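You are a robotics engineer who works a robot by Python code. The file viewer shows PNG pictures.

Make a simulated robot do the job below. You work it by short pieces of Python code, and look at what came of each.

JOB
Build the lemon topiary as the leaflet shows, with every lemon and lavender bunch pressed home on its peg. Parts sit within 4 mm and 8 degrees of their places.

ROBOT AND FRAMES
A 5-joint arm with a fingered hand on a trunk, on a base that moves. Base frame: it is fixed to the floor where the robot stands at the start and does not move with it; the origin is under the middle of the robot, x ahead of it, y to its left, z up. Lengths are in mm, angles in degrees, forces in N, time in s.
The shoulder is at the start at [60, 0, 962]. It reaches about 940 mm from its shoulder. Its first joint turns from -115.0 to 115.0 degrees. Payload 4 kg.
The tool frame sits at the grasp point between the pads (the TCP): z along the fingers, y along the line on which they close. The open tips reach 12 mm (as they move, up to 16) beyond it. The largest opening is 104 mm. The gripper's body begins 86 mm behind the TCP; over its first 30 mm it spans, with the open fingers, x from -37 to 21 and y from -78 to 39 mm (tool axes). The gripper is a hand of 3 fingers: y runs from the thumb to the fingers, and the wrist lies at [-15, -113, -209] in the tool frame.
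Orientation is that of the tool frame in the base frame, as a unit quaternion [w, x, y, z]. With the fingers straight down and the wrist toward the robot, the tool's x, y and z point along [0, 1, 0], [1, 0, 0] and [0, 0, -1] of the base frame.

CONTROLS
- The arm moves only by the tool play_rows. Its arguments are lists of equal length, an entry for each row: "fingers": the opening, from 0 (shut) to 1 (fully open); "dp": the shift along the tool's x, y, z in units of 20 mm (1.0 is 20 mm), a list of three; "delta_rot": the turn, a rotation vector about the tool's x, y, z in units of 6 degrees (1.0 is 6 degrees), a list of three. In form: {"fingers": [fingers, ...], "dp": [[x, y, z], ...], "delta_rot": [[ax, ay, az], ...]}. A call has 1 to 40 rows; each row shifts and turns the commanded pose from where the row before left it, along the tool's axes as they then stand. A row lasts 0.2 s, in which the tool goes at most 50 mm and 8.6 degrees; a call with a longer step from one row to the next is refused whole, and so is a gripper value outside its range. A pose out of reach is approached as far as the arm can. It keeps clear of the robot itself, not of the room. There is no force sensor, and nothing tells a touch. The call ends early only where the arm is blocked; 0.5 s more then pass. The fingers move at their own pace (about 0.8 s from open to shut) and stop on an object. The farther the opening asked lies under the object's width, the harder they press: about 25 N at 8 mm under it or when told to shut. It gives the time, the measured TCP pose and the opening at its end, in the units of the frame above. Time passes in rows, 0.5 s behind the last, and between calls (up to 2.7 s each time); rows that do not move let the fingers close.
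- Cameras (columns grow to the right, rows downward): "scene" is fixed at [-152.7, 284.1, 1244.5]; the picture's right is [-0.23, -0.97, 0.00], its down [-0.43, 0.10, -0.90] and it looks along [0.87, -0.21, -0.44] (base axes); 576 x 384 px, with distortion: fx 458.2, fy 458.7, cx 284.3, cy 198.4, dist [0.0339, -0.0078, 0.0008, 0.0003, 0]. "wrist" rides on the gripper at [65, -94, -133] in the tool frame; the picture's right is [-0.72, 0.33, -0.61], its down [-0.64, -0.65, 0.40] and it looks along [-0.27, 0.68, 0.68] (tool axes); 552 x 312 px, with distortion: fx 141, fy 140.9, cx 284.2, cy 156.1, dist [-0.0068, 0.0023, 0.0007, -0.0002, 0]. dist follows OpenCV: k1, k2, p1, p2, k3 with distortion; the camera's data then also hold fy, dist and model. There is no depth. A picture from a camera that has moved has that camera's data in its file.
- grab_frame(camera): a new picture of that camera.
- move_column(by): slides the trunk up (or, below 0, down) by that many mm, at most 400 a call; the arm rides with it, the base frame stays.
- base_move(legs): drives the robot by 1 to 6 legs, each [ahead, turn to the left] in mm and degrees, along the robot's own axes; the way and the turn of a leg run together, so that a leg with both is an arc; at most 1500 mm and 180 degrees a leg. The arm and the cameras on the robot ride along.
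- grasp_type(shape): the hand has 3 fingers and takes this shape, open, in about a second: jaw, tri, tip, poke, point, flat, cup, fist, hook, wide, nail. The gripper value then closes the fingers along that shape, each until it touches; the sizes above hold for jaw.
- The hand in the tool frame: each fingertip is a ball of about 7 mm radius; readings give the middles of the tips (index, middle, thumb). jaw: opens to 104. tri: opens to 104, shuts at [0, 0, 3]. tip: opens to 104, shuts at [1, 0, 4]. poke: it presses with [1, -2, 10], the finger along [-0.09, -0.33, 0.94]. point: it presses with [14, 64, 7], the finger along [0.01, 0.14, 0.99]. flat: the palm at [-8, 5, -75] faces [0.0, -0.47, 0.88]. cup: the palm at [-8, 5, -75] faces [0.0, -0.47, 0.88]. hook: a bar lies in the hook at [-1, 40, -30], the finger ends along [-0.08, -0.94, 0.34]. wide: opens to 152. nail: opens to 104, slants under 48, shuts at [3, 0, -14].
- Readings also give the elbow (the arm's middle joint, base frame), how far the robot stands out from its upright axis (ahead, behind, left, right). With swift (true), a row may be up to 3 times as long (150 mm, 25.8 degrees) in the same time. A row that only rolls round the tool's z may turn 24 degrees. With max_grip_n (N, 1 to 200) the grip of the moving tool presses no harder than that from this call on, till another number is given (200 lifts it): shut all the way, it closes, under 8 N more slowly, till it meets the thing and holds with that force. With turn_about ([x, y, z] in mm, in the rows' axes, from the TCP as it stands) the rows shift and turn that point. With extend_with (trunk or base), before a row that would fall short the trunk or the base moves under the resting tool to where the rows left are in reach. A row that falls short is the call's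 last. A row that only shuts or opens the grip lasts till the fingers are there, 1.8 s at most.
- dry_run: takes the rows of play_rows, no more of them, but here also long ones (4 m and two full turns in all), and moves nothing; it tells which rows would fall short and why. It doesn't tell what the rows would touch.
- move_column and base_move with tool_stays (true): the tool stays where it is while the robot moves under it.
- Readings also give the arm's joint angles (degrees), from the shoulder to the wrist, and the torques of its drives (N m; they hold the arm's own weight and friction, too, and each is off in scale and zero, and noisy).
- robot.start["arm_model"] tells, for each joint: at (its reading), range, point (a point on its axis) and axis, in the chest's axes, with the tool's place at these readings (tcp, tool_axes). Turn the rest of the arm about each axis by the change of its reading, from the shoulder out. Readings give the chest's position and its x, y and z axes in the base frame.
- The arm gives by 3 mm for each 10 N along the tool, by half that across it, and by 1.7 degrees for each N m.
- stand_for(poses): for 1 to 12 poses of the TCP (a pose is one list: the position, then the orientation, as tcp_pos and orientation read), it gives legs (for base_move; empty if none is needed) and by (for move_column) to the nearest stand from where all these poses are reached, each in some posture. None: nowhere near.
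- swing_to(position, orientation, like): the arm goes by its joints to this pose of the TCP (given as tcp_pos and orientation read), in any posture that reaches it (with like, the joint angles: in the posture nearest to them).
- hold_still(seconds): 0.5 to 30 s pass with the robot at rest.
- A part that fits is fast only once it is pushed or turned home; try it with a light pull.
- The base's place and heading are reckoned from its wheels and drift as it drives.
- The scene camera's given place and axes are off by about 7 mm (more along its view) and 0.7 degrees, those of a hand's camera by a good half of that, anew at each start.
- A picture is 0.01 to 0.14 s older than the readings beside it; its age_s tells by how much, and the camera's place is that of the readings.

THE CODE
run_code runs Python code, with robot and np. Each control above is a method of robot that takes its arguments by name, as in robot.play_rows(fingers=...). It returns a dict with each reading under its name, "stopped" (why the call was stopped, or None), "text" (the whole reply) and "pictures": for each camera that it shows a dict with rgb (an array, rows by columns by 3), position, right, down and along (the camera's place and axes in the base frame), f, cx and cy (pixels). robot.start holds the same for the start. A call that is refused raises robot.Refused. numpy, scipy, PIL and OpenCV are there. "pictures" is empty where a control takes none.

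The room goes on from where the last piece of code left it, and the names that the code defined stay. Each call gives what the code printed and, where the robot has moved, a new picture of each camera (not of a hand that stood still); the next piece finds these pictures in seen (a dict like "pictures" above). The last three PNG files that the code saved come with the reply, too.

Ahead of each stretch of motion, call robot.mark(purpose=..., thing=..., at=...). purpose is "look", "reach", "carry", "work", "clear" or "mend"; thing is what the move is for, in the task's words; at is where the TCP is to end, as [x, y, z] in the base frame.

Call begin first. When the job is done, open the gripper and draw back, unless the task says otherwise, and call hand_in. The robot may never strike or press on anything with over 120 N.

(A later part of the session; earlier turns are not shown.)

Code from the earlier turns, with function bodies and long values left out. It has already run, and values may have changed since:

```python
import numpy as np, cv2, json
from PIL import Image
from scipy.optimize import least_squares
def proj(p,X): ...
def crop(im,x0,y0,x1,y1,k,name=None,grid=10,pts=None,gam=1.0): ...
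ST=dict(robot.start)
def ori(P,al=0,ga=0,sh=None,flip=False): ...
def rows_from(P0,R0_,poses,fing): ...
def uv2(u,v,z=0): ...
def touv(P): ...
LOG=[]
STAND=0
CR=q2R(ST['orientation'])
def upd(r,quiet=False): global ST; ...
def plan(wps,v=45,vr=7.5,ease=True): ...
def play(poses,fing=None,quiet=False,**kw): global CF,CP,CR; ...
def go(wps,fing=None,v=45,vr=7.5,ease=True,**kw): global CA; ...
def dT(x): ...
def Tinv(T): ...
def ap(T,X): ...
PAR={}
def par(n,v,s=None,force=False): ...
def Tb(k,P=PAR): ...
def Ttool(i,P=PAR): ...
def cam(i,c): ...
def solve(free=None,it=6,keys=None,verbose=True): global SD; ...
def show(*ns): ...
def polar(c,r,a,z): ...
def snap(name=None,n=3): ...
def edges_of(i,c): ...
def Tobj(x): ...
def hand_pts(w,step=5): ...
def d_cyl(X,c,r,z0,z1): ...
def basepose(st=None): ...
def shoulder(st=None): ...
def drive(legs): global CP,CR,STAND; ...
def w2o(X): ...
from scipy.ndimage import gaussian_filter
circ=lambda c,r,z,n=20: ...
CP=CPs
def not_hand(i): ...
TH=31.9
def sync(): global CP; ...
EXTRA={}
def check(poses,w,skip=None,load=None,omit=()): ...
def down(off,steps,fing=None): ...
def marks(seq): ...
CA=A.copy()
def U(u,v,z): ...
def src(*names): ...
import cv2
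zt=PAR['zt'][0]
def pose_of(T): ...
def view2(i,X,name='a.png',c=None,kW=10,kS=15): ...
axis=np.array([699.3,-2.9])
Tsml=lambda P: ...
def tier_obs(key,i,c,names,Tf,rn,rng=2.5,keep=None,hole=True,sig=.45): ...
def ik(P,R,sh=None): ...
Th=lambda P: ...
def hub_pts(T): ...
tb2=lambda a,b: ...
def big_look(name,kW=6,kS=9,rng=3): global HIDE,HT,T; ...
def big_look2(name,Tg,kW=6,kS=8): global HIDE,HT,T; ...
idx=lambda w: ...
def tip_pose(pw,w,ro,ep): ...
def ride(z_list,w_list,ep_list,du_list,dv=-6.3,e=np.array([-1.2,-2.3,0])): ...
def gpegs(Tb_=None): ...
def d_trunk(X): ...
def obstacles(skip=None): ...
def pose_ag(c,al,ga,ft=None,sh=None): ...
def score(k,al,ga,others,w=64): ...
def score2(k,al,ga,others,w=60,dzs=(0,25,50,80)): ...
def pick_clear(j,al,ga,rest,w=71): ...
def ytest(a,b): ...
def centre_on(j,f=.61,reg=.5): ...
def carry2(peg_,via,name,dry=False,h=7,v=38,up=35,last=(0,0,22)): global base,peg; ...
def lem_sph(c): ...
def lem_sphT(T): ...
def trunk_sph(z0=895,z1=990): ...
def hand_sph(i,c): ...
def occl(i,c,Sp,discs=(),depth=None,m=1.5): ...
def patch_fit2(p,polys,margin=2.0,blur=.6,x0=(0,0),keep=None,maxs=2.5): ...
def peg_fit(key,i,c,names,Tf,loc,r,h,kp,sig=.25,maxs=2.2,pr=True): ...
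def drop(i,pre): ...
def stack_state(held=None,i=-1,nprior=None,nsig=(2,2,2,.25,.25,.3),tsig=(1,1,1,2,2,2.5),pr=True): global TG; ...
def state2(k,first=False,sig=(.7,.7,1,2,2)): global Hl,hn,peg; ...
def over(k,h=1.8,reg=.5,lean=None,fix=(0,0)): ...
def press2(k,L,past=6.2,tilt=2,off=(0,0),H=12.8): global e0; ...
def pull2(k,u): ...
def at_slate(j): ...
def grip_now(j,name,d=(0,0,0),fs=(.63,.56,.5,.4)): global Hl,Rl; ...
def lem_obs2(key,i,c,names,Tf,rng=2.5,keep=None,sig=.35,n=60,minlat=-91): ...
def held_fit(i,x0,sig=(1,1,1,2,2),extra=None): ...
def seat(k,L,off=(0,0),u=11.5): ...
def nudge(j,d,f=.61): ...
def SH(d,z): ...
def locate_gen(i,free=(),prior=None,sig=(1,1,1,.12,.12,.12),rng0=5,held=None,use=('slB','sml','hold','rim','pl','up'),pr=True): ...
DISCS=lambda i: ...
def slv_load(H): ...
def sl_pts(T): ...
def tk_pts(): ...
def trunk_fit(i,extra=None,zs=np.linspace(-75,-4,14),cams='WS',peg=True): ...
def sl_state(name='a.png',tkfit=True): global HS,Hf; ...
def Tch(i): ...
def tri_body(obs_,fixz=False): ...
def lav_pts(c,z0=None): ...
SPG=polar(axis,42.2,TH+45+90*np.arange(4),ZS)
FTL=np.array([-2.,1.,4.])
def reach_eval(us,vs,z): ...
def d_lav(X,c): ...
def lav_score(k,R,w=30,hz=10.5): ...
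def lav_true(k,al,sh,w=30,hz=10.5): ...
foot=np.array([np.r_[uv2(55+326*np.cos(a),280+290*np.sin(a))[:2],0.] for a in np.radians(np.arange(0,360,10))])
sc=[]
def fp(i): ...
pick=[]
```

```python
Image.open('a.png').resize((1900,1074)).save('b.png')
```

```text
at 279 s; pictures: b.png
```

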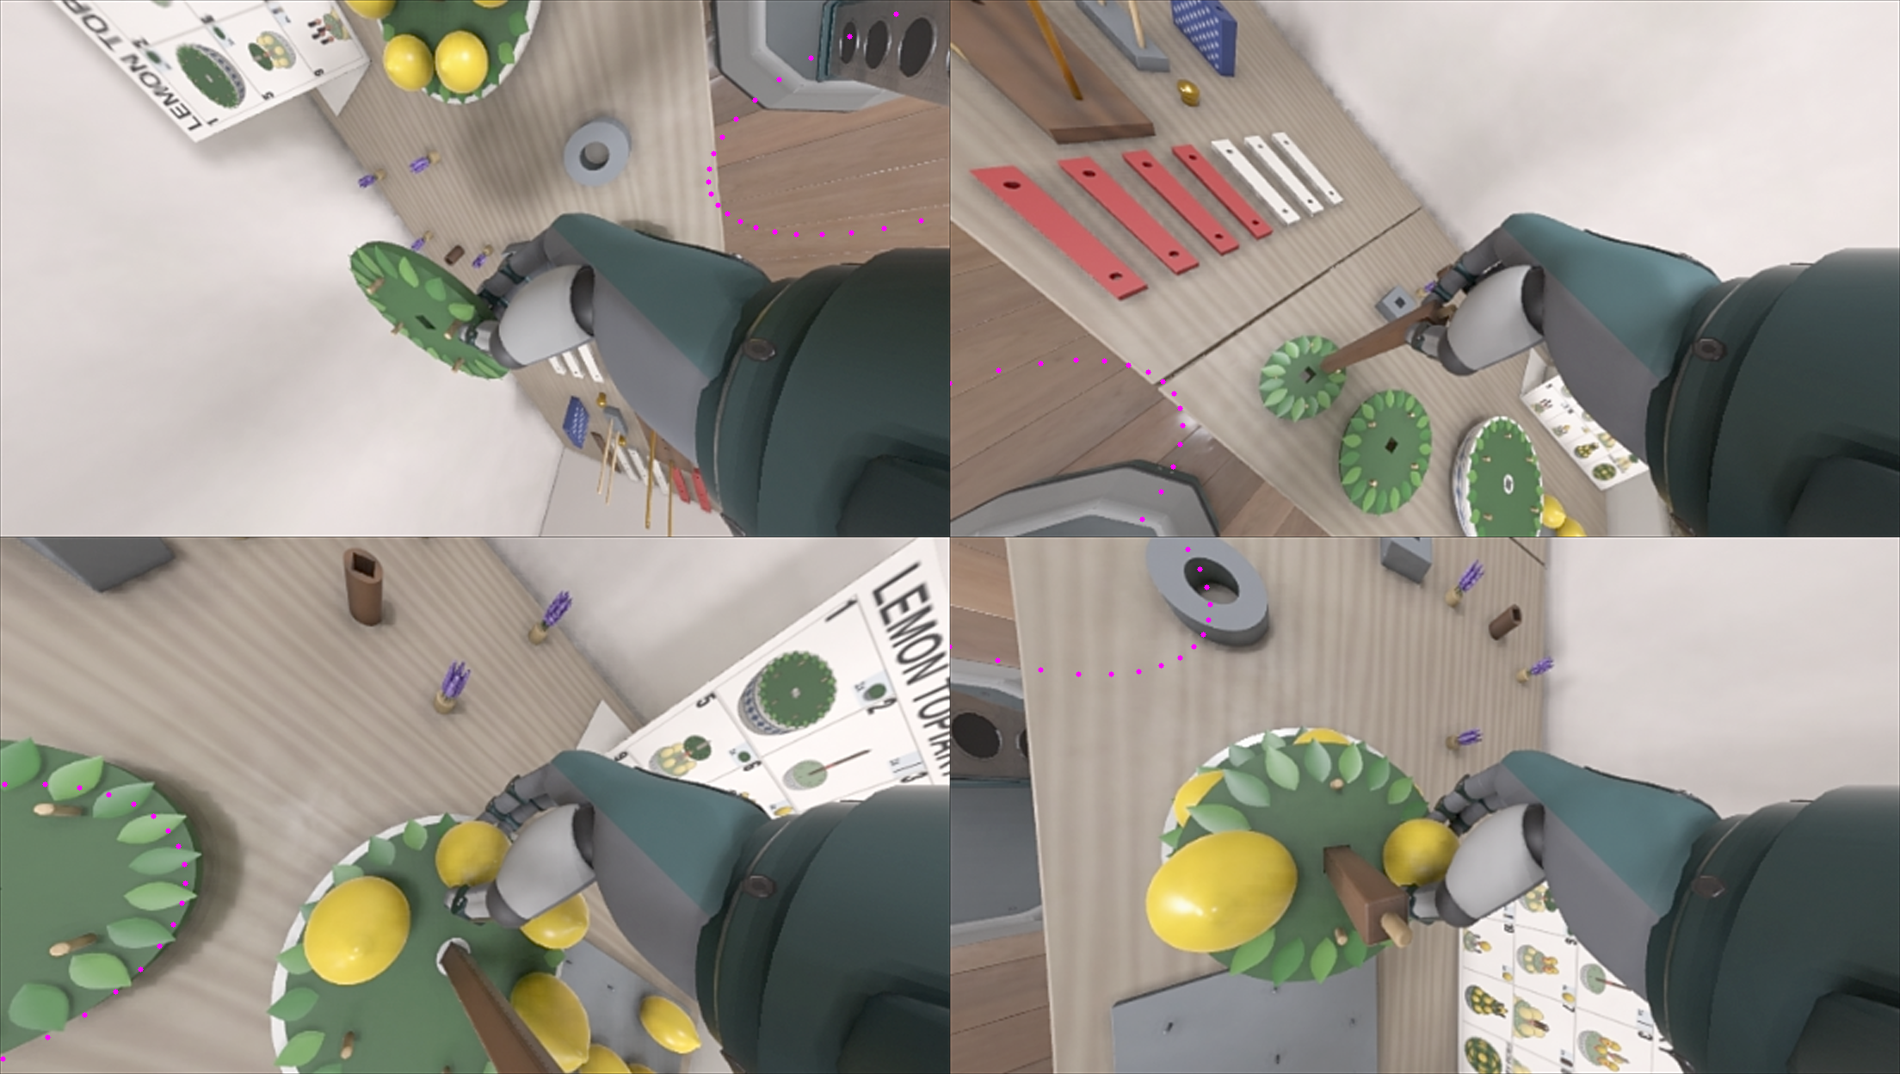

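```python
p1=[(CP.copy(),CR.copy())]*2
wps=[(CP-CR[:,2]*30+[0,0,4],*CA),(CP-CR[:,2]*62+[0,0,8],CA[0]-4,0.4),(U(515,-392,1040),8,0)]
p2,A=plan(wps,v=36); print(len(p2),check(p2,38),[ik(*p) for p in p2[-1:]]); t=robot.dry_run(**rows_from(CP,CR,p1+p2,[.37]*len(p1+p2)))['text']; print(t[:150])
if t.startswith('every'):
    r=marks([(dict(purpose='clear',thing='second sleeve',at=p2[-1][0].tolist()),p1+p2,[.33,.37]+[.37]*len(p2))]); CA[:]=A
    snap('sleeve B left'); i=len(LOG)-1
    locate_gen(i,prior=np.array([1.5,.5,0,0,0,-.25]),sig=(2,2,2,.2,.2,.2),use=('rim','pl','up','hold'))
    T=Tobj(np.r_[700.2,-2.4,943.3,0,0,32]); view2(i,np.vstack([sl_pts(T),tk_pts()]),c=ap(T,[0,0,5]),kW=7,kS=10)
```

```text
7 {'trunk': 6, 'upper': 8} [{'q1': 65, 'q2': -3, 'q4': 115, 'q6': 31, 'r': 362, 'd': 436}]
every row is in reach
fingertips at the last pose, as now bent (base frame): [[669.0, -56.0, 1036.0], [668.0, -72.0, 1035.0], [629.0, -59.0, 1038.0]]
t 281.7 stop None tcp [ 647.   -61.7 1040.6] err [-1.1  0.4  0.6] rot err [0.11, -0.24, -0.13] w 37.4 q [-64.6, -3.0, 0.0, 114.7, 0.0, 30.3, 13.3] chest [140.8, -92.8, 1000.9]
{'hold': (0, 0), 'rim': 33, 'pl': [0, 27, 0, 0, 35, 29], 'up': [60, 38, 60, 60]} n132 [0.7, 1.11, 0.25, -0.09, -0.02, -0.21] +- [0.31, 0.42, 0.36, 0.11, 0.09, 0.1]
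at 282 s; pictures: scene, wrist, a.png
```

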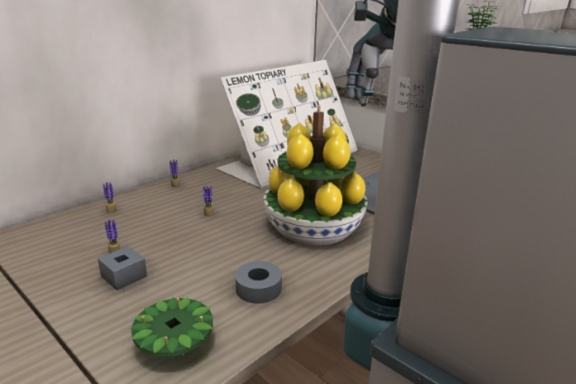

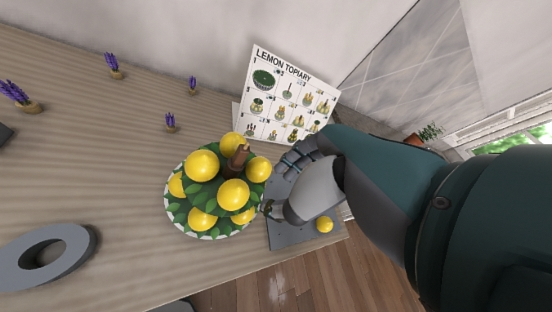

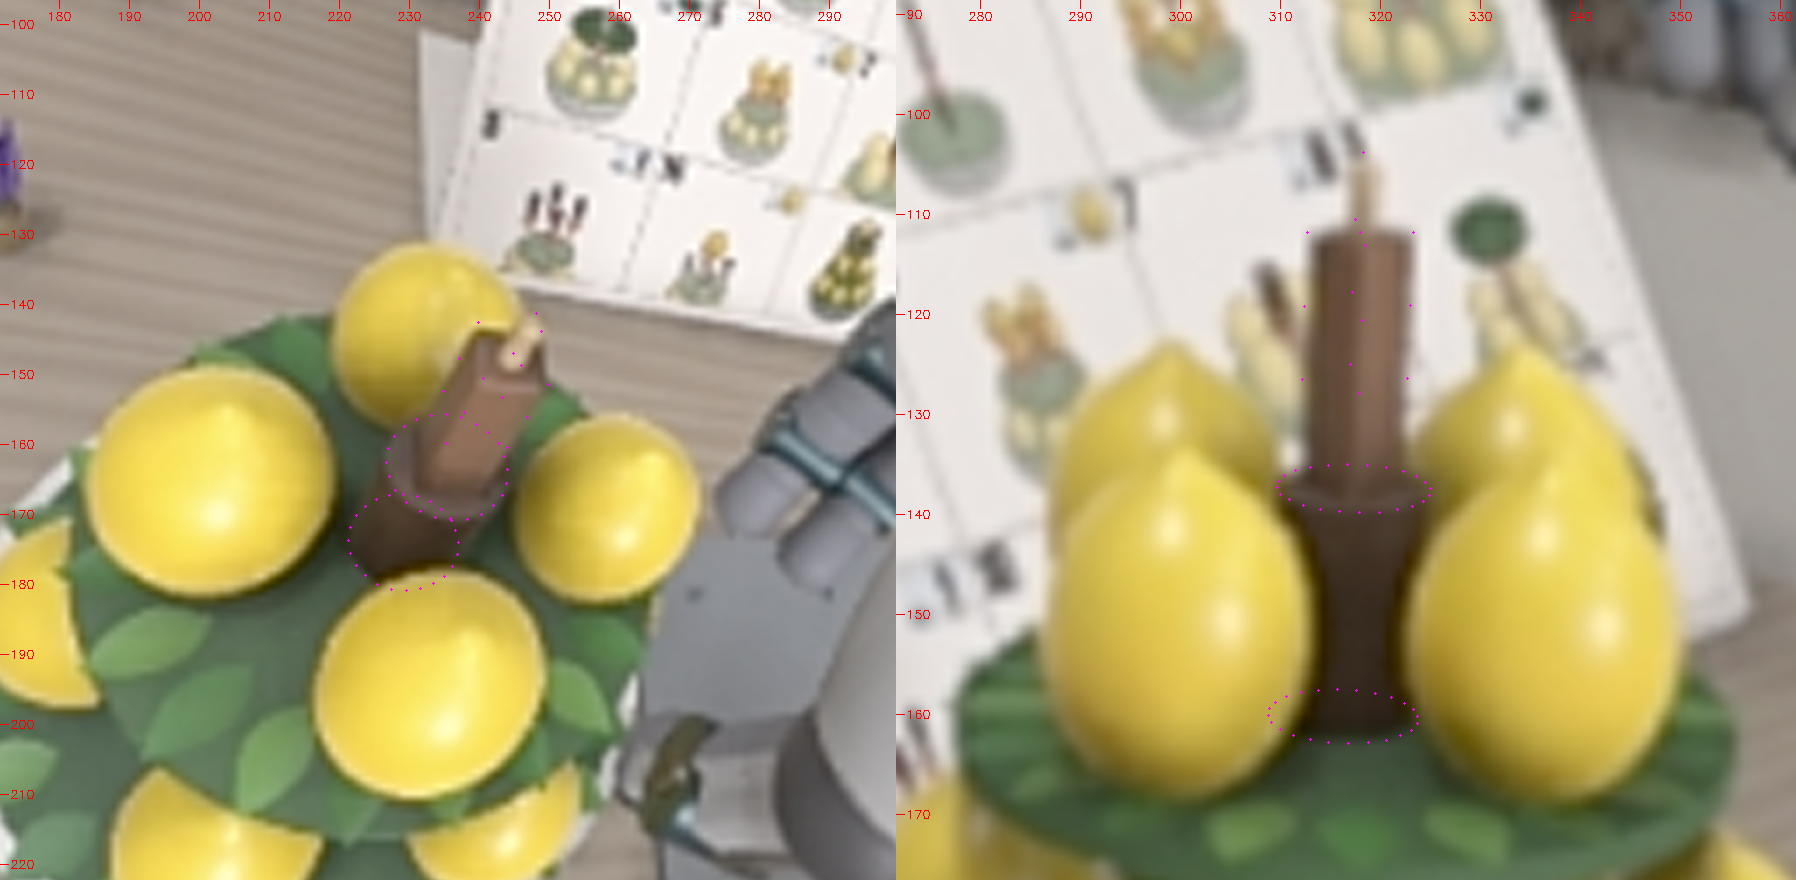

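```python
EXTRA.pop('slB'); EXTRA['sl2']=lambda X:d_cyl(X,axis,16,893,944)
cS=np.r_[PAR['sml'][:2],PAR['sml'][3]]
robot.mark(purpose='reach',thing='small tier',at=w2o(cS).tolist())
r=drive([(-420,3)]); sync()
r=robot.grasp_type(shape='wide'); upd(r); CF=1.0; print(r['fingertips'],r['grip_width'])
snap('over small tier'); i=len(LOG)-1
locate_gen(i,['b7'],prior=PAR['n%d'%(i-1)].copy(),sig=(.8,.8,.8,.12,.12,.12),use=('sml','hold','rim','pl','up'),rng0=6)
print(touv(ap(Tb(STAND),shoulder())[:2]),basepose()[2]-TH,PAR['smlr'],[k for k in PAR if k.startswith('sm')]); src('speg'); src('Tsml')
crop(LOG[i]['W'],100,60,420,312,4,'a.png',pts=edges_of(i,'W'))
```

```text
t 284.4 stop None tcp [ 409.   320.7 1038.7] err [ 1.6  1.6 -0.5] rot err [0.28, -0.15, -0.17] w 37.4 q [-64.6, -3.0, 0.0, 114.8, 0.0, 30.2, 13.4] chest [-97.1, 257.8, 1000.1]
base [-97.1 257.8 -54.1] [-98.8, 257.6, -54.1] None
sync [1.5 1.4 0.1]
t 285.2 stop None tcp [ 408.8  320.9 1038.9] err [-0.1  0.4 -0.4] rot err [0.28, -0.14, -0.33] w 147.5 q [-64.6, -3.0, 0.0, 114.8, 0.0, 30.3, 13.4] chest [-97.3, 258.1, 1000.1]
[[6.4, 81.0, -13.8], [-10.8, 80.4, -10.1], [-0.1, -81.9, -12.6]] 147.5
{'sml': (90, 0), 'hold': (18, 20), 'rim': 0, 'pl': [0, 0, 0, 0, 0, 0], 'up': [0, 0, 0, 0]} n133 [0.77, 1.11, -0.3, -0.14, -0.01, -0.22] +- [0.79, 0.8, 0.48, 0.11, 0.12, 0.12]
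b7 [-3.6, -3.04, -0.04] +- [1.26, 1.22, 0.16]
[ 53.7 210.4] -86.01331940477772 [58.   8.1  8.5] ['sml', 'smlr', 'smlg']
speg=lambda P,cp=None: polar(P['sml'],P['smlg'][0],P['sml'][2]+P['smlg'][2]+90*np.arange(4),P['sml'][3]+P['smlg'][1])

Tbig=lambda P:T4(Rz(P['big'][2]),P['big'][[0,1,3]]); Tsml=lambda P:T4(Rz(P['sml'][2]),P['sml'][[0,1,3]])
at 285 s; pictures: scene, wrist, a.png
```

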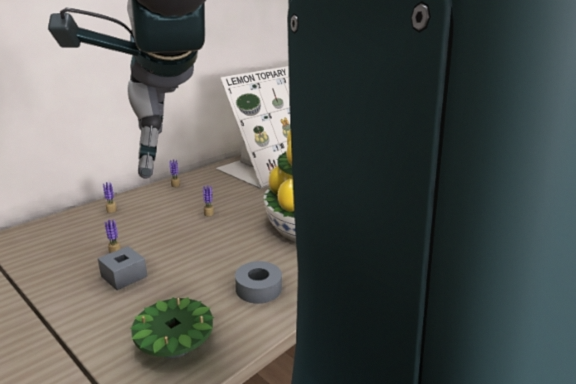

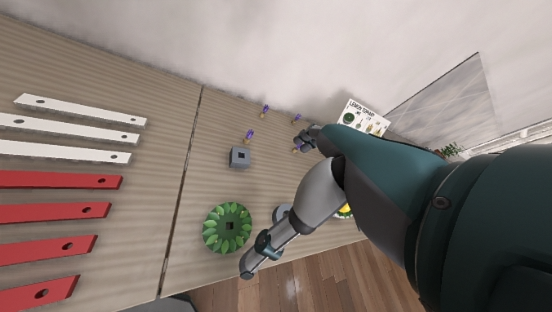

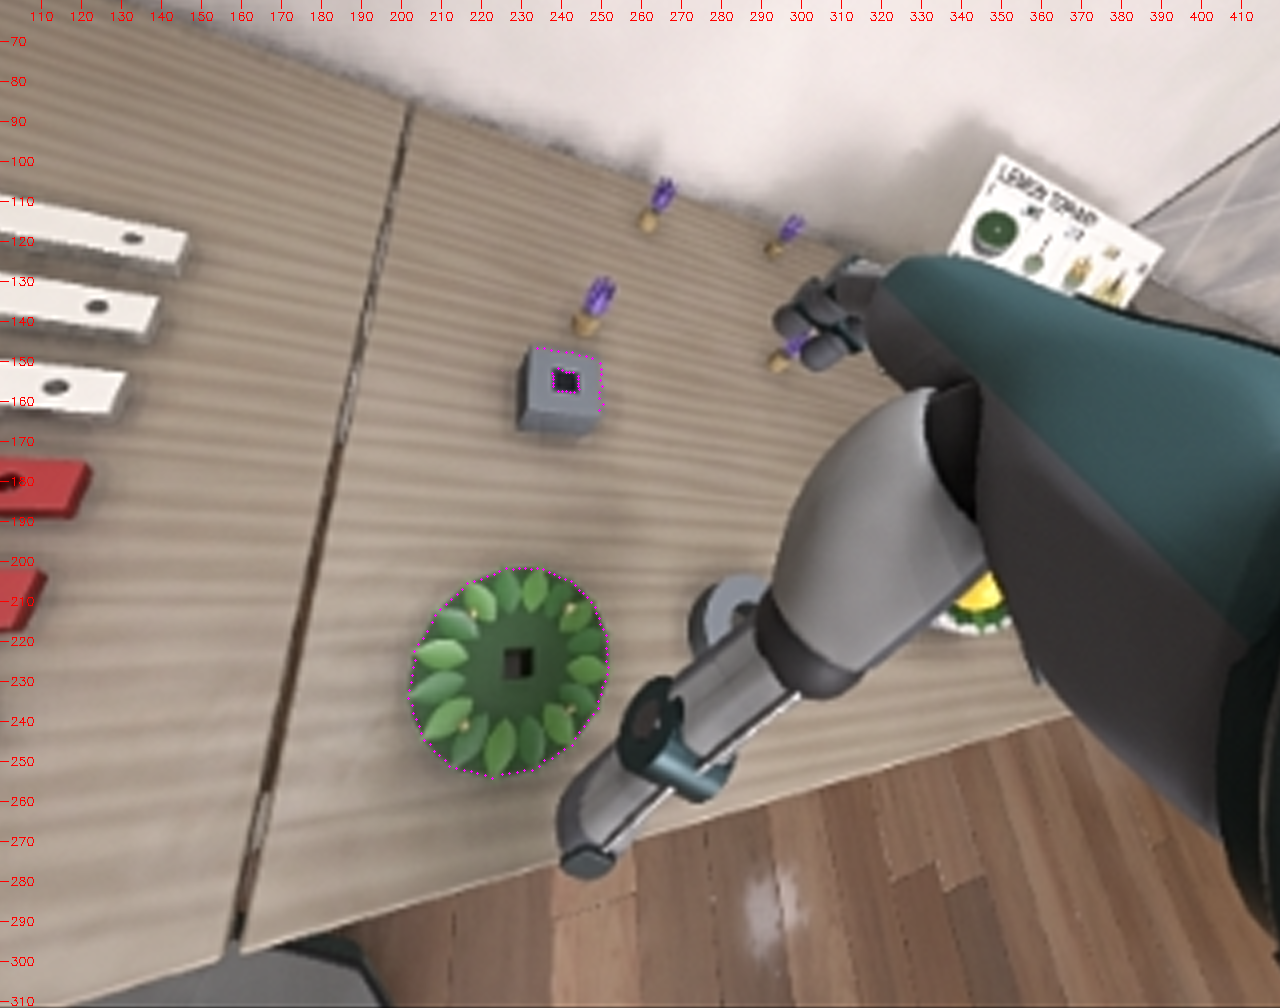

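```python
G,Rg=pose_ag(cS-[0,0,4],0,0,ft=np.array([-1.,1.,0.])); print(G,ik(G,Rg))
wps=[(G+[0,0,90],1,0),(G+[0,0,24],0,0)]
ps,A=plan(wps,v=42); t=robot.dry_run(**rows_from(CP,CR,ps+[(G,Rg)],[.86]*(len(ps)+1)))['text']; print(len(ps),t[:150])
if t.startswith('every'):
    r=go(wps,.86,v=42); print(r['fingertips']); snap('above small tier'); i=len(LOG)-1
def hand_sph(i,c):
    st=LOG[i]['st']
    if st['shape']=='wide':
        F=np.array(st['fingertips']); H=hand_pts(104,4); H=H[(H[:,2]<-60)|(np.abs(H[:,1])<40)]; ex=[]
        for f,k in zip(F,((12,22,-71),(-8,31,-71),(0,-50,-55))):
            m=(f+np.array(k))/2+[0,6*np.sign(f[1]),0]
            for a,b in((f,m),(m,np.array(k))): ex+=[np.r_[a+(b-a)*t,8.5+2*t] for t in np.linspace(0,1,10)]
        H=np.vstack([H,ex])
    else: H=hand_pts(st['grip_width'],4)
    if c=='W': H=H[(np.linalg.norm(H[:,:3]-[66,-98,-137],axis=1)>40)]
    return np.c_[ap(Ttool(i),H[:,:3]),H[:,3]]
print(PAR['smlg'])
SP=polar([0,0],PAR['smlg'][0],45+90*np.arange(4),PAR['smlg'][1])
def small_fit(i,T0,sig=(2,2,2,2,2,3),useS=False,extra=None,hole=True,rng0=4,pr=True):
    """world pose of the small tier in picture i"""
    i=i%len(LOG); n='ts%d'%i; par(n,np.zeros(6),sig,force=True); Tf=lambda P:T0@dT(P[n]); cs='WS' if useS else 'W'
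    K={c:np.vstack([hand_sph(i,c)]+([] if extra is None else [extra])) for c in cs}
    for it in range(5):
        rg=(rng0,2.5,1.8,1.6,1.6)[it]
        a=[tier_obs('ts',i,c,[n],Tf,'smlr',rng=rg if c=='W' else min(rg,2),keep=occl(i,c,K[c]),hole=hole and c=='W' and it>1) for c in cs]
        pg=[peg_fit('tsp',i,c,[n],Tf,SP,2.2,PAR['smlg'][1],occl(i,c,K[c],m=1.),sig=.4) for c in 'W'] if it>=3 else None
        solve([n],verbose=False)
    if pr: print(a,pg,end=' '); show(n)
    small_fit.e=edges_of(i,'W'); drop(i,'ts'); return Tf(PAR)
def sm_pts(T): return ap(T,np.vstack([circ([0,0],58,0,48),circ([0,0],58,-8,48),SP,SP*[1,1,0],[[x*8.6,y*8.6,0] for x in(-1,1) for y in(-1,1)]]))
locate_gen(i,prior=PAR['n%d'%(i-1)].copy(),sig=(1.5,1.5,1.5,.15,.15,.15),use=('sml','hold'))
Ts=small_fit(i,Tsml(PAR),sig=(1,1,.5,.5,.5,2)); print(pose_of(Ts),'rim middle in tool',ap(Tinv(Ttool(i))@Ts,[0,0,-4]))
view2(i,np.vstack([sm_pts(Ts),ap(Ttool(i),np.array(ST['fingertips']))]),c=Ts[:3,3],kW=6,kS=8)
```

```text
[401.6 312.5 771.6] {'q1': 65, 'q2': 26, 'q4': 130, 'q6': -13, 'r': 361, 'd': 362}
8 every row is in reach
fingertips at the last pose, as now bent (base frame): [[481.0, 334.0, 785.0], [484.0, 318.0, 784.0], [322.0, 299.0, 784.0]]
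t 287.4 stop None tcp [401.3 311.1 794.2] err [-0.3 -1.4 -1.4] rot err [0.19, -0.31, -0.4] w 131.1 q [-64.7, 22.2, 0.0, 130.4, 0.0, -10.0, 0.3] chest [-97.3, 258.1, 1000.1]
[[5.4, 72.4, -5.4], [-10.7, 72.2, -4.1], [0.0, -73.1, -6.2]]
[42.2 10.7 45.5]
{'sml': (57, 0), 'hold': (18, 20)} n134 [2.6, 0.05, 1.4, -0.21, -0.05, -0.03] +- [0.14, 0.2, 0.4, 0.1, 0.14, 0.08]
[(57, 28)] [[(1, 7, [-0.0, 0.3])]] ts134 [0.1, 0.03, -0.21, 0.25, -0.21, 0.83] +- [0.13, 0.14, 0.28, 0.31, 0.29, 0.52]
{'top': array([399.5, 309. , 775.3]), 'lean': array([-0. , -0.3]), 'yaw': 32.2} rim middle in tool [-2.1  1.  21.7]
at 287 s; pictures: scene, wrist, a.png
```

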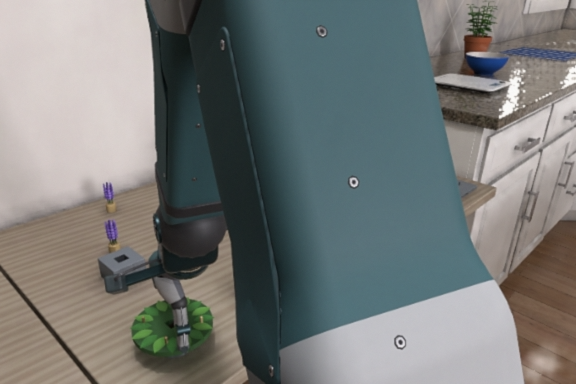

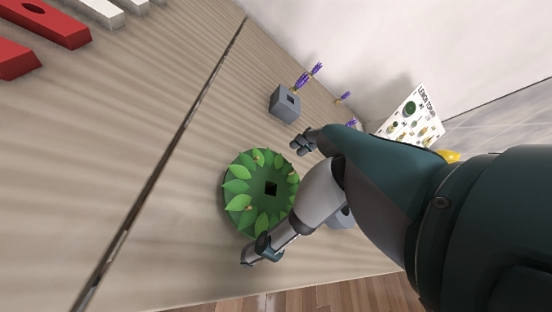

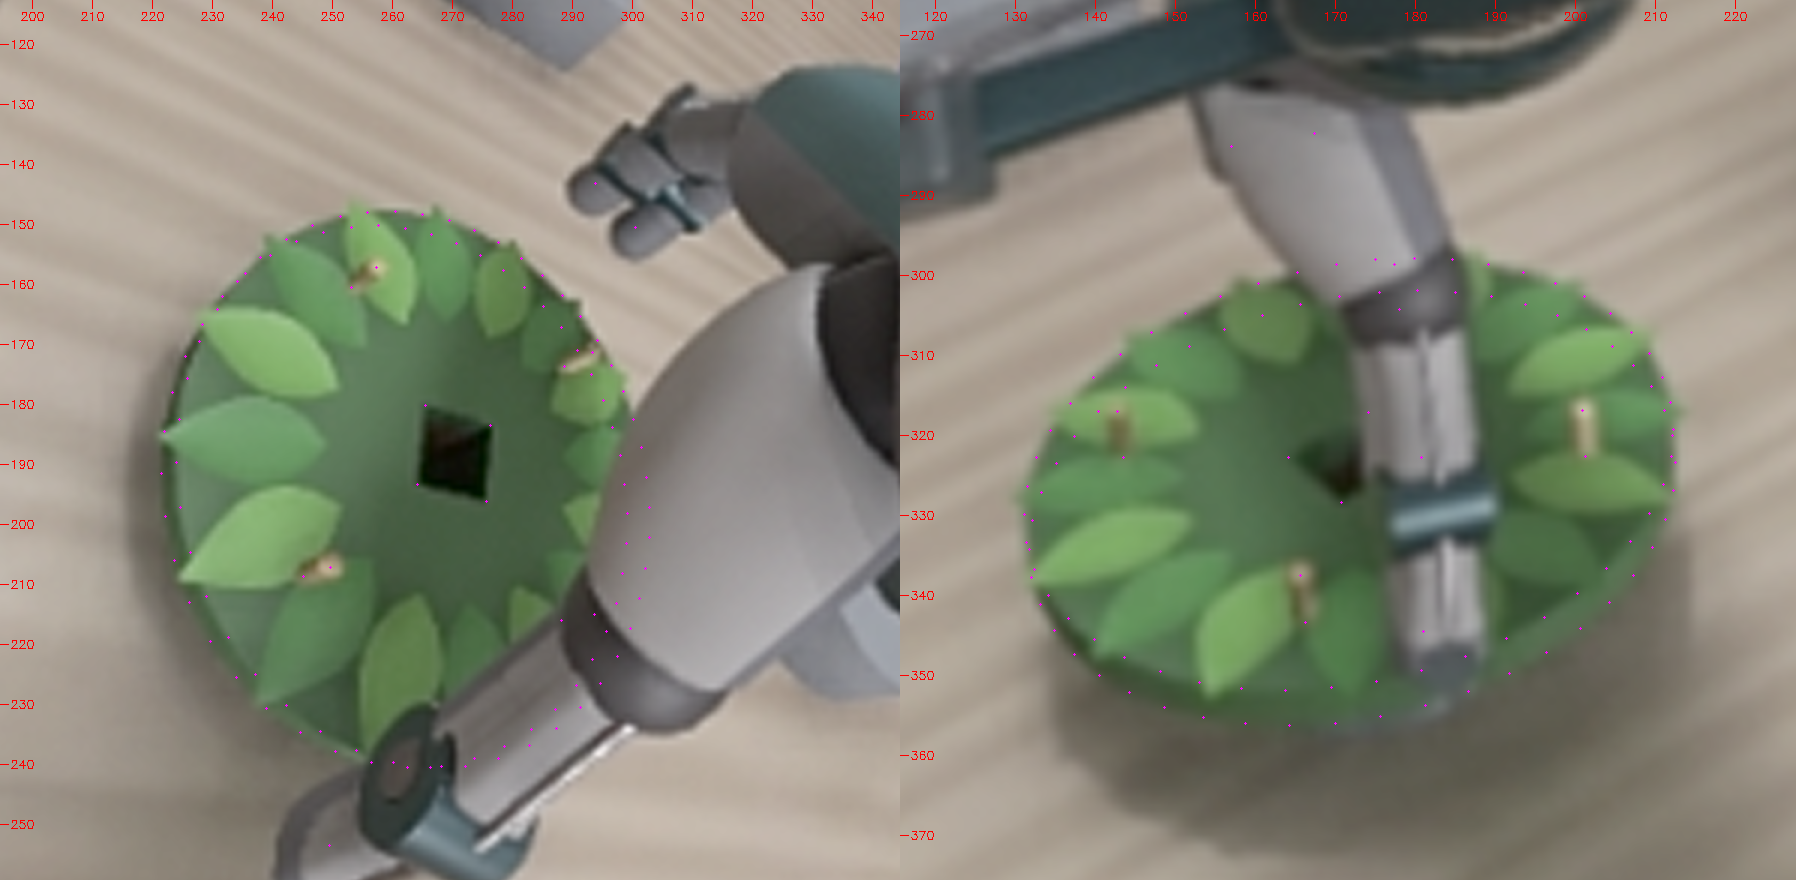

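```python
P=CP+CR@np.array([-.8,.6,21.6]); ps=[(p,ori(p,*CA)) for p in (CP*.55+P*.45,CP*.15+P*.85,P)]
r=play(ps,[.86,.84,.805]); print(r['fingertips']); snap('round small rim'); i=len(LOG)-1
locate_gen(i,prior=PAR['n%d'%(i-1)].copy(),sig=(1,1,1,.1,.1,.1),use=('sml','hold'))
Ts=small_fit(i,Ts,sig=(1,1,.5,.5,.5,2)); print(pose_of(Ts),'rim middle in tool',ap(Tinv(Ttool(i))@Ts,[0,0,-4]))
view2(i,np.vstack([sm_pts(Ts),ap(Ttool(i),np.array(ST['fingertips']))]),c=Ts[:3,3],kW=6,kS=8)
```

```text
t 288.4 stop None tcp [404.1 312.1 774.2] err [1.7 0.3 0.2] rot err [0.19, -0.31, -0.3] w 126.4 q [-64.6, 25.8, 0.0, 129.9, 0.0, -13.1, 0.3] chest [-97.2, 258.1, 1000.1]
[[6.0, 69.4, -3.9], [-11.5, 68.6, -1.4], [0.4, -66.5, -2.5]]
{'sml': (43, 0), 'hold': (18, 20)} n135 [2.13, -2.3, 1.92, -0.37, -0.03, 0.02] +- [0.12, 0.24, 0.37, 0.08, 0.1, 0.07]
[(45, 28)] [[(0, 7, [0.0, -0.3]), (1, 7, [0.2, -0.1])]] ts135 [-0.05, 0.06, 0.32, 0.1, -0.02, 0.14] +- [0.14, 0.14, 0.26, 0.3, 0.27, 0.41]
{'top': array([399.5, 309. , 775.7]), 'lean': array([-0. , -0.4]), 'yaw': 32.4} rim middle in tool [-1.2  0.2  0.7]
at 288 s; pictures: scene, wrist, a.png
```

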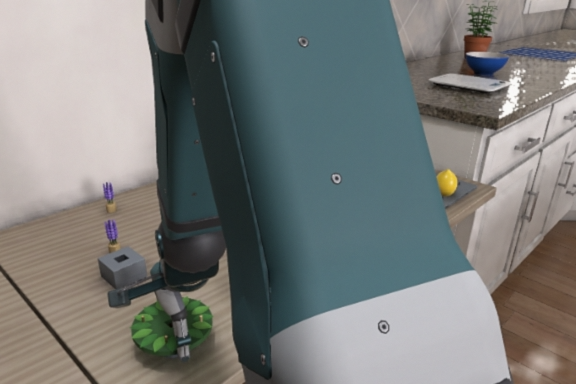

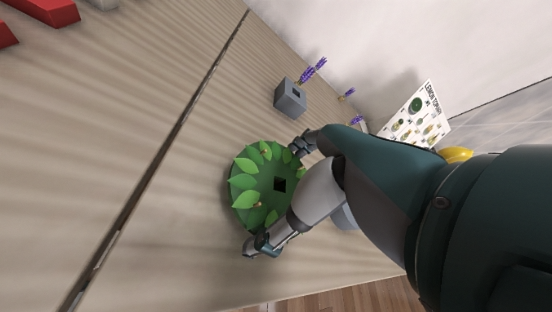

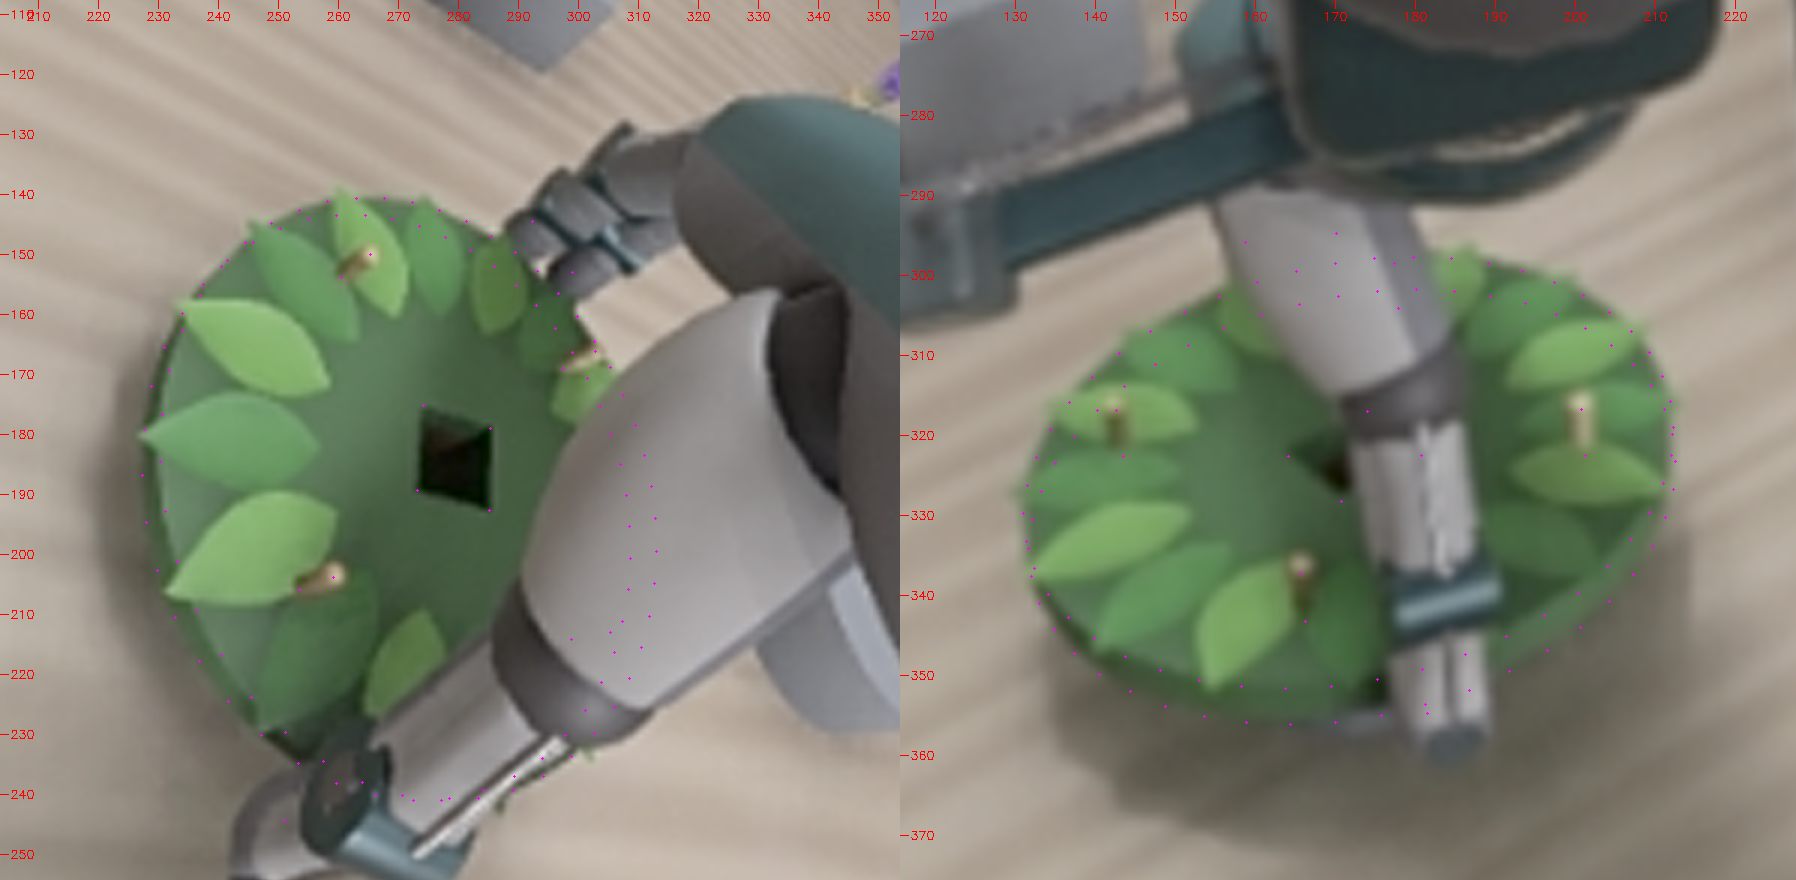

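```python
P=CP+CR@np.array([0,-.3,1.]); r=play([(P,ori(P,*CA))]*3,[.775,.745,.69]); print(r['fingertips']); snap('small tier gripped'); i=len(LOG)-1
locate_gen(i,prior=PAR['n%d'%(i-1)].copy(),sig=(1,1,1,.1,.1,.1),use=('hold',))
Ts=small_fit(i,Ts,sig=(1.5,1.5,1.5,2,2,3)); HT=Tinv(Ttool(i))@Ts; print(pose_of(Ts),'rim middle in tool',ap(HT,[0,0,-4]),'tips in tier',ap(Tinv(HT),np.array(ST['fingertips'])))
view2(i,np.vstack([sm_pts(Ts),ap(Ttool(i),np.array(ST['fingertips']))]),c=Ts[:3,3],kW=6,kS=8); base=np.array(ST['joint torques'])
```

```text
t 289.4 stop None tcp [403.1 312.7 773.2] err [1.  0.9 0.2] rot err [0.28, -0.38, -0.31] w 117.9 q [-64.6, 25.8, 0.0, 130.1, 0.0, -13.3, 0.3] chest [-97.5, 258.0, 1000.1]
[[6.2, 63.8, -0.7], [-11.3, 63.7, 0.0], [0.1, -60.3, -0.7]]
{'hold': (18, 20)} n136 [1.43, -1.97, 1.61, -0.38, -0.02, 0.04] +- [0.44, 0.91, 0.51, 0.09, 0.1, 0.09]
[(38, 28)] [[(0, 7, [-0.0, -0.1]), (1, 7, [0.2, -0.1])]] ts136 [0.77, 0.03, -0.1, 0.32, -0.23, 0.21] +- [0.19, 0.19, 0.34, 0.4, 0.4, 0.43]
{'top': array([400.1, 309.4, 775.6]), 'lean': array([-0. , -0.8]), 'yaw': 32.6} rim middle in tool [-0.8  2.2  0.6] tips in tier [[ 59.6 -16.9  -2. ]
 [ 52.9 -33.1  -2.5]
 [-57.5  24.6  -3.5]]
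at 289 s; pictures: scene, wrist, a.png
```

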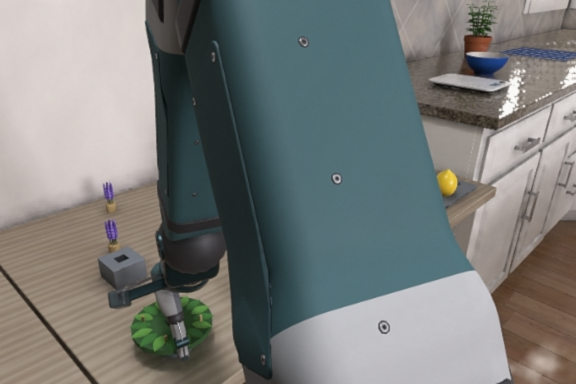

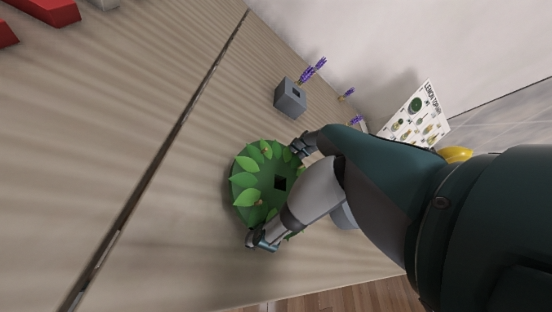

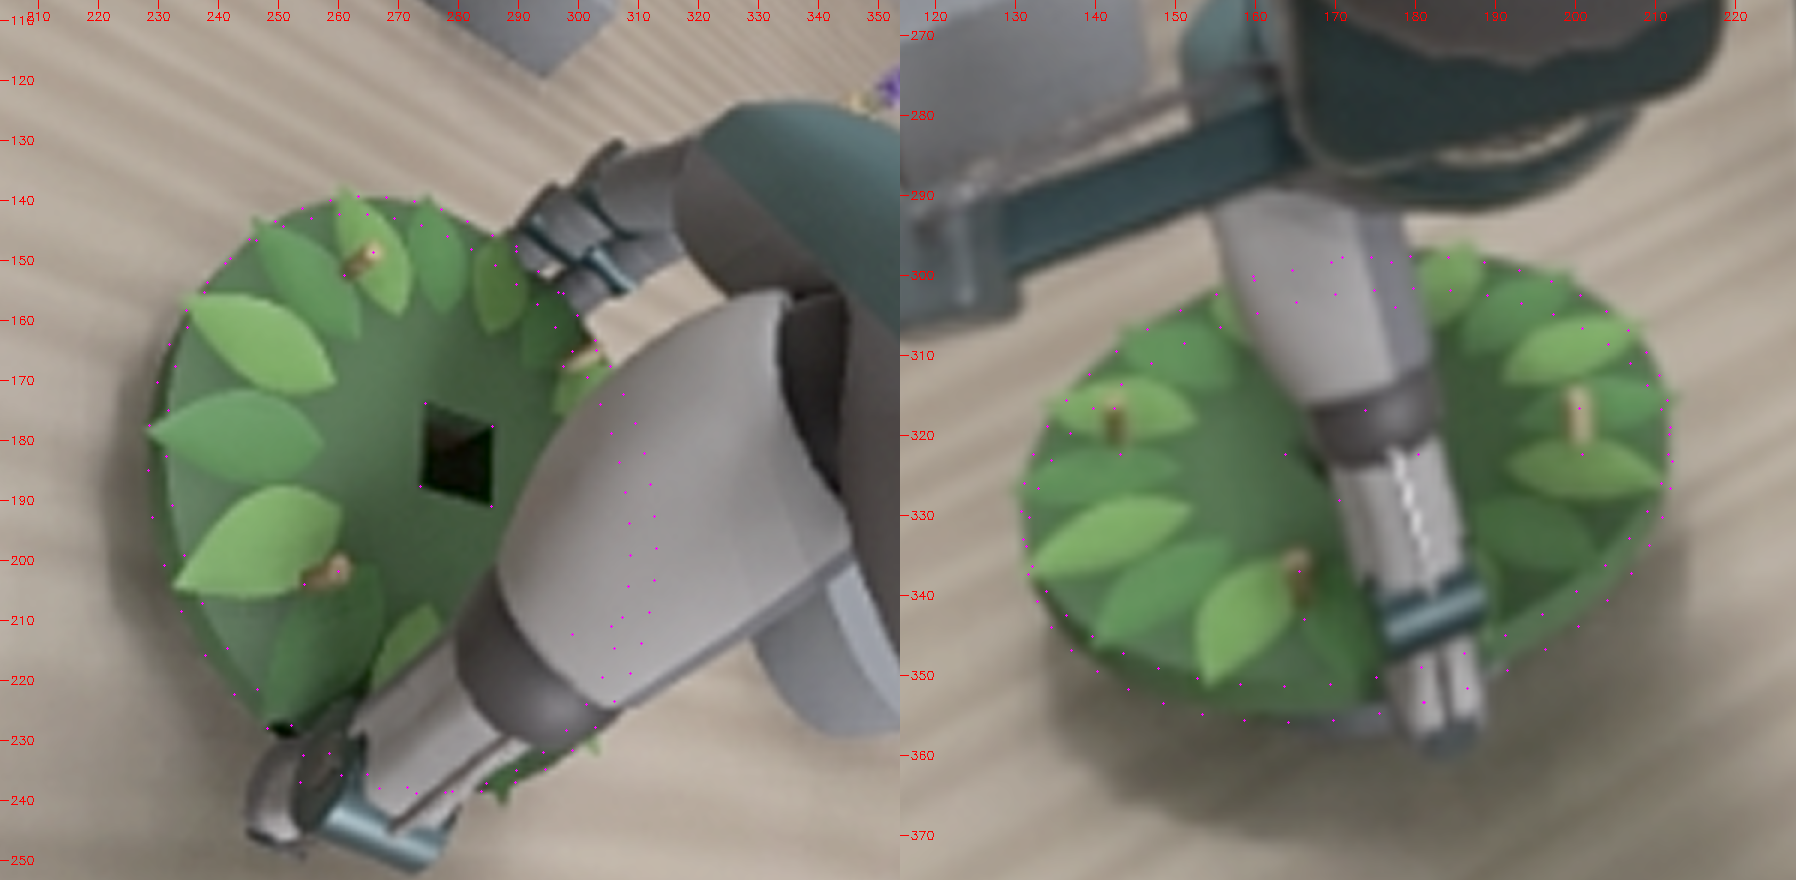

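```python
robot.mark(purpose='carry',thing='small tier',at=w2o(np.r_[axis,976]).tolist())
r=down([0,0],[-3,-9,-16]); print(r['fingertips']); snap('small tier lifting'); i=len(LOG)-1
locate_gen(i,prior=PAR['n%d'%(i-1)].copy(),sig=(1,1,1,.1,.1,.1),use=('hold',))
Ts=small_fit(i,Ttool(i)@HT,sig=(2,2,3,3,3,3)); HT=Tinv(Ttool(i))@Ts; print(pose_of(Ts),'rim middle in tool',ap(HT,[0,0,-4]),'tips in tier',ap(Tinv(HT),np.array(ST['fingertips'])))
view2(i,np.vstack([sm_pts(Ts),ap(Ttool(i),np.array(ST['fingertips']))]),c=Ts[:3,3],kW=6,kS=8)
```

```text
t 290.4 stop None tcp [401.  311.8 787.1] err [-1.1  0.  -1.9] rot err [0.16, 0.01, -0.31] w 114.4 q [-64.7, 23.3, 0.0, 130.1, 0.0, -10.4, 0.3] chest [-97.4, 258.1, 1000.1]
[[6.9, 64.5, -2.2], [-11.5, 63.7, -0.1], [-0.5, -60.0, 0.8]]
{'hold': (17, 20)} n137 [1.57, -1.56, 1.71, -0.35, -0.02, 0.04] +- [0.44, 0.9, 0.53, 0.09, 0.1, 0.09]
[(41, 28)] [[(0, 7, [-0.3, -0.1]), (1, 7, [0.0, -0.1])]] ts137 [1.23, -0.37, -1.59, -1.34, -0.45, -0.68] +- [0.18, 0.19, 0.34, 0.41, 0.4, 0.43]
{'top': array([400.2, 310.1, 788. ]), 'lean': array([-0.6,  0.2]), 'yaw': 31.9} rim middle in tool [-0.7  3.5  2.2] tips in tier [[ 59.5 -15.5   0.2]
 [ 51.9 -32.2  -2. ]
 [-59.   23.7  -2.3]]
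at 290 s; pictures: scene, wrist, a.png
```

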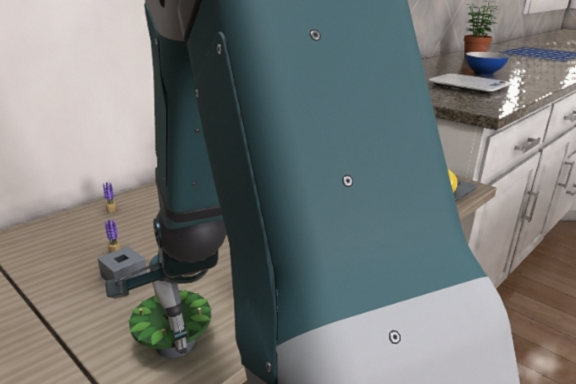

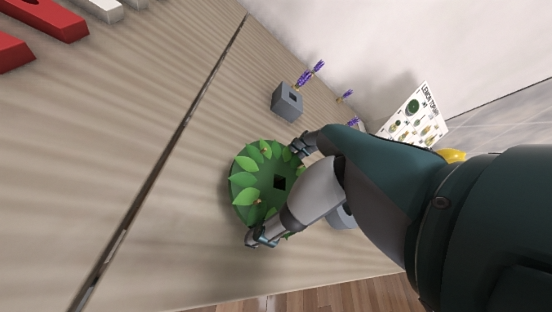

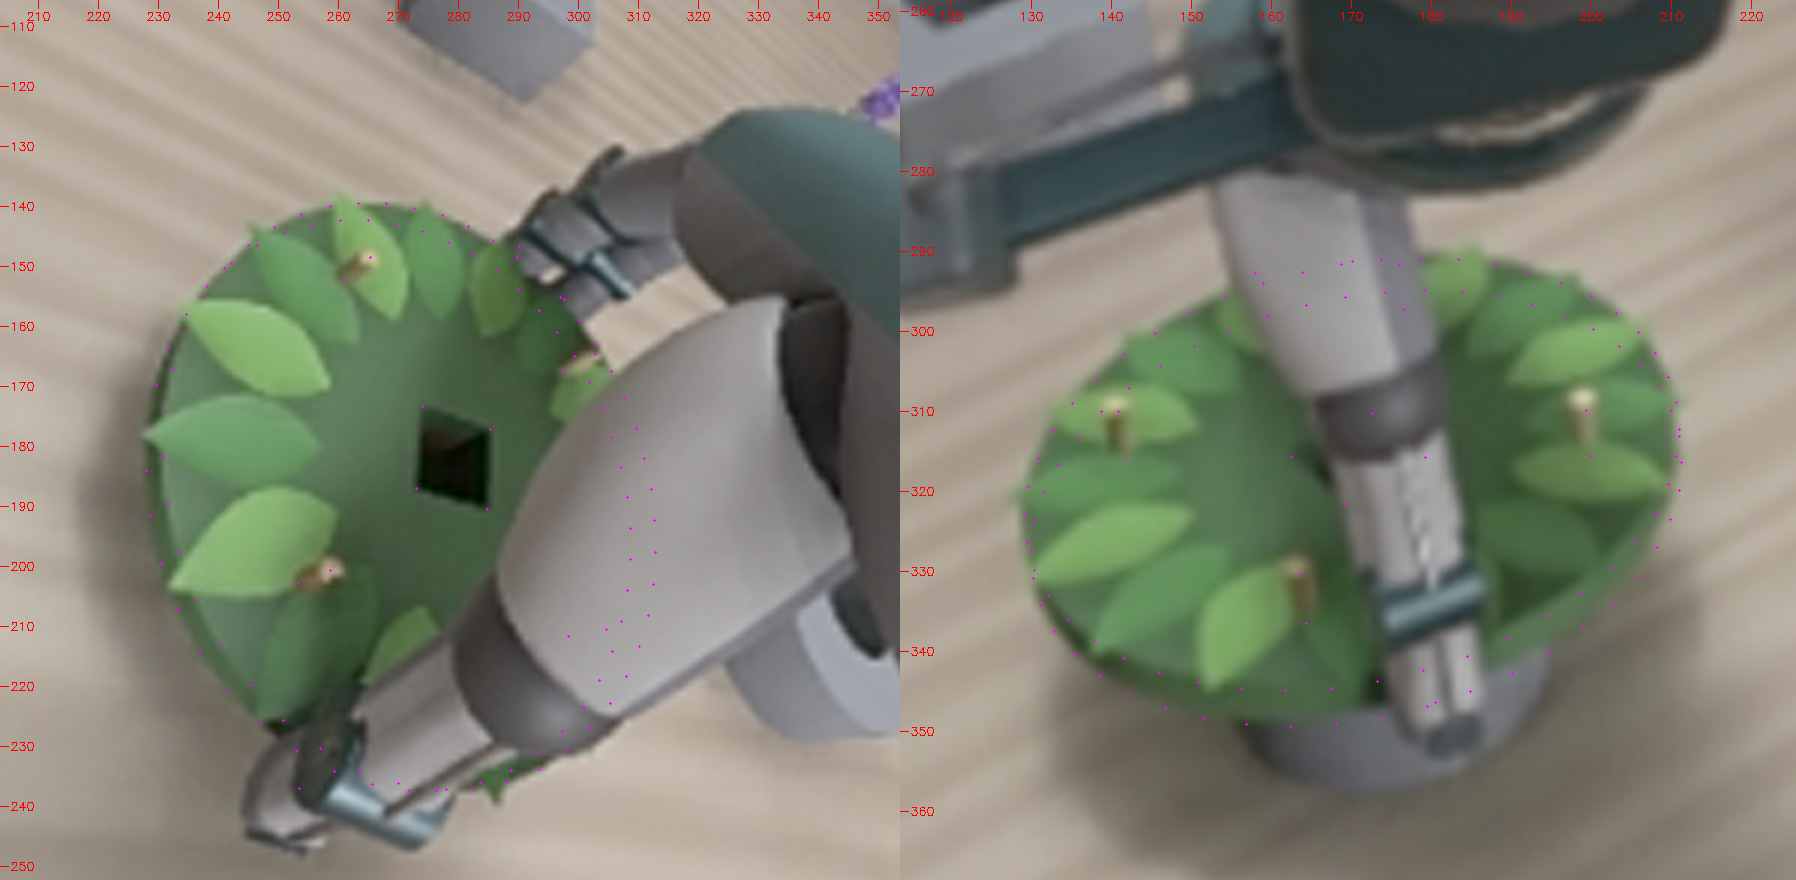

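```python
def track_plane(i,j,c,Ti,Tj0,R=56,sig=(3,3,3,3,3,3)):
    """pose of the tier in picture j by matching its top face with picture i"""
    g=np.array([[x,y,0.] for x in np.arange(-R,R,.8) for y in np.arange(-R,R,.8) if x*x+y*y<R*R]); pi_,pj=cam(i,c),cam(j,c); Xi=ap(Ti,g)
    ok=occl(i,c,hand_sph(i,c),m=4)(proj(pi_,Xi),Xi)&occl(j,c,hand_sph(j,c),m=4)(proj(pj,ap(Tj0,g)),ap(Tj0,g)); ok&=np.linalg.norm(g[:,None,:2]-SP[None,:,:2],axis=2).min(1)>11; g=g[ok]
    def im(p):
        a=p['rgb'].astype(float)[...,1]; a=np.log(a+10); return gaussian_filter(a,.8)-gaussian_filter(a,4)
    A,B=im(LOG[i][c]),im(LOG[j][c]); from scipy.ndimage import map_coordinates as mc
    u=proj(pi_,ap(Ti,g)); a=mc(A,[u[:,1],u[:,0]],order=3)
    def f(x):
        u=proj(pj,ap(Tj0@dT(x),g)); return np.r_[(mc(B,[u[:,1],u[:,0]],order=3)-a)/.1,x/np.array(sig)]
    r=least_squares(f,np.zeros(6),loss='soft_l1',diff_step=None,x_scale=1); return Tj0@dT(r.x),r.x,len(g),r.fun[:-6].std()*.1
T136=Ttool(136)@Tinv(Ttool(136))@small_fit(136,Tsml(PAR),sig=(1.5,1.5,1.5,2,2,3),pr=False); H136=Tinv(Ttool(136))@T136; print(ap(H136,[0,0,-4]))
Tj,x,n,e=track_plane(136,137,'W',T136,Ttool(137)@H136); print('W',x.round(2),n,e,ap(Tinv(Ttool(137))@Tj,[0,0,-4]))
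Tj,x,n,e=track_plane(136,137,'S',T136,Ttool(137)@H136,sig=(.5,.5,3,1,1,1)); print('S',x.round(2),n,e,Tj[:3,3]-T136[:3,3],Ttool(137)[:3,3]-Ttool(136)[:3,3])
Image.fromarray(np.hstack([crop(LOG[k]['W'],235,130,325,255,7,gam=.7) for k in (135,136,137)])).save('a.png')
```

```text
[-0.8  2.2  0.6]
W [ 1.1 -0.1 -1.4 -1.3 -0.  -0.4] 8235 0.017345352585795924 [-0.5  3.2  2.1]
S [ 0.8  0.3 -1.3 -1.1 -0.3 -0.1] 6963 0.02056795899270799 [-0.6  1.1 12.7] [-1.1  0.3 14. ]
at 290 s; pictures: a.png
```

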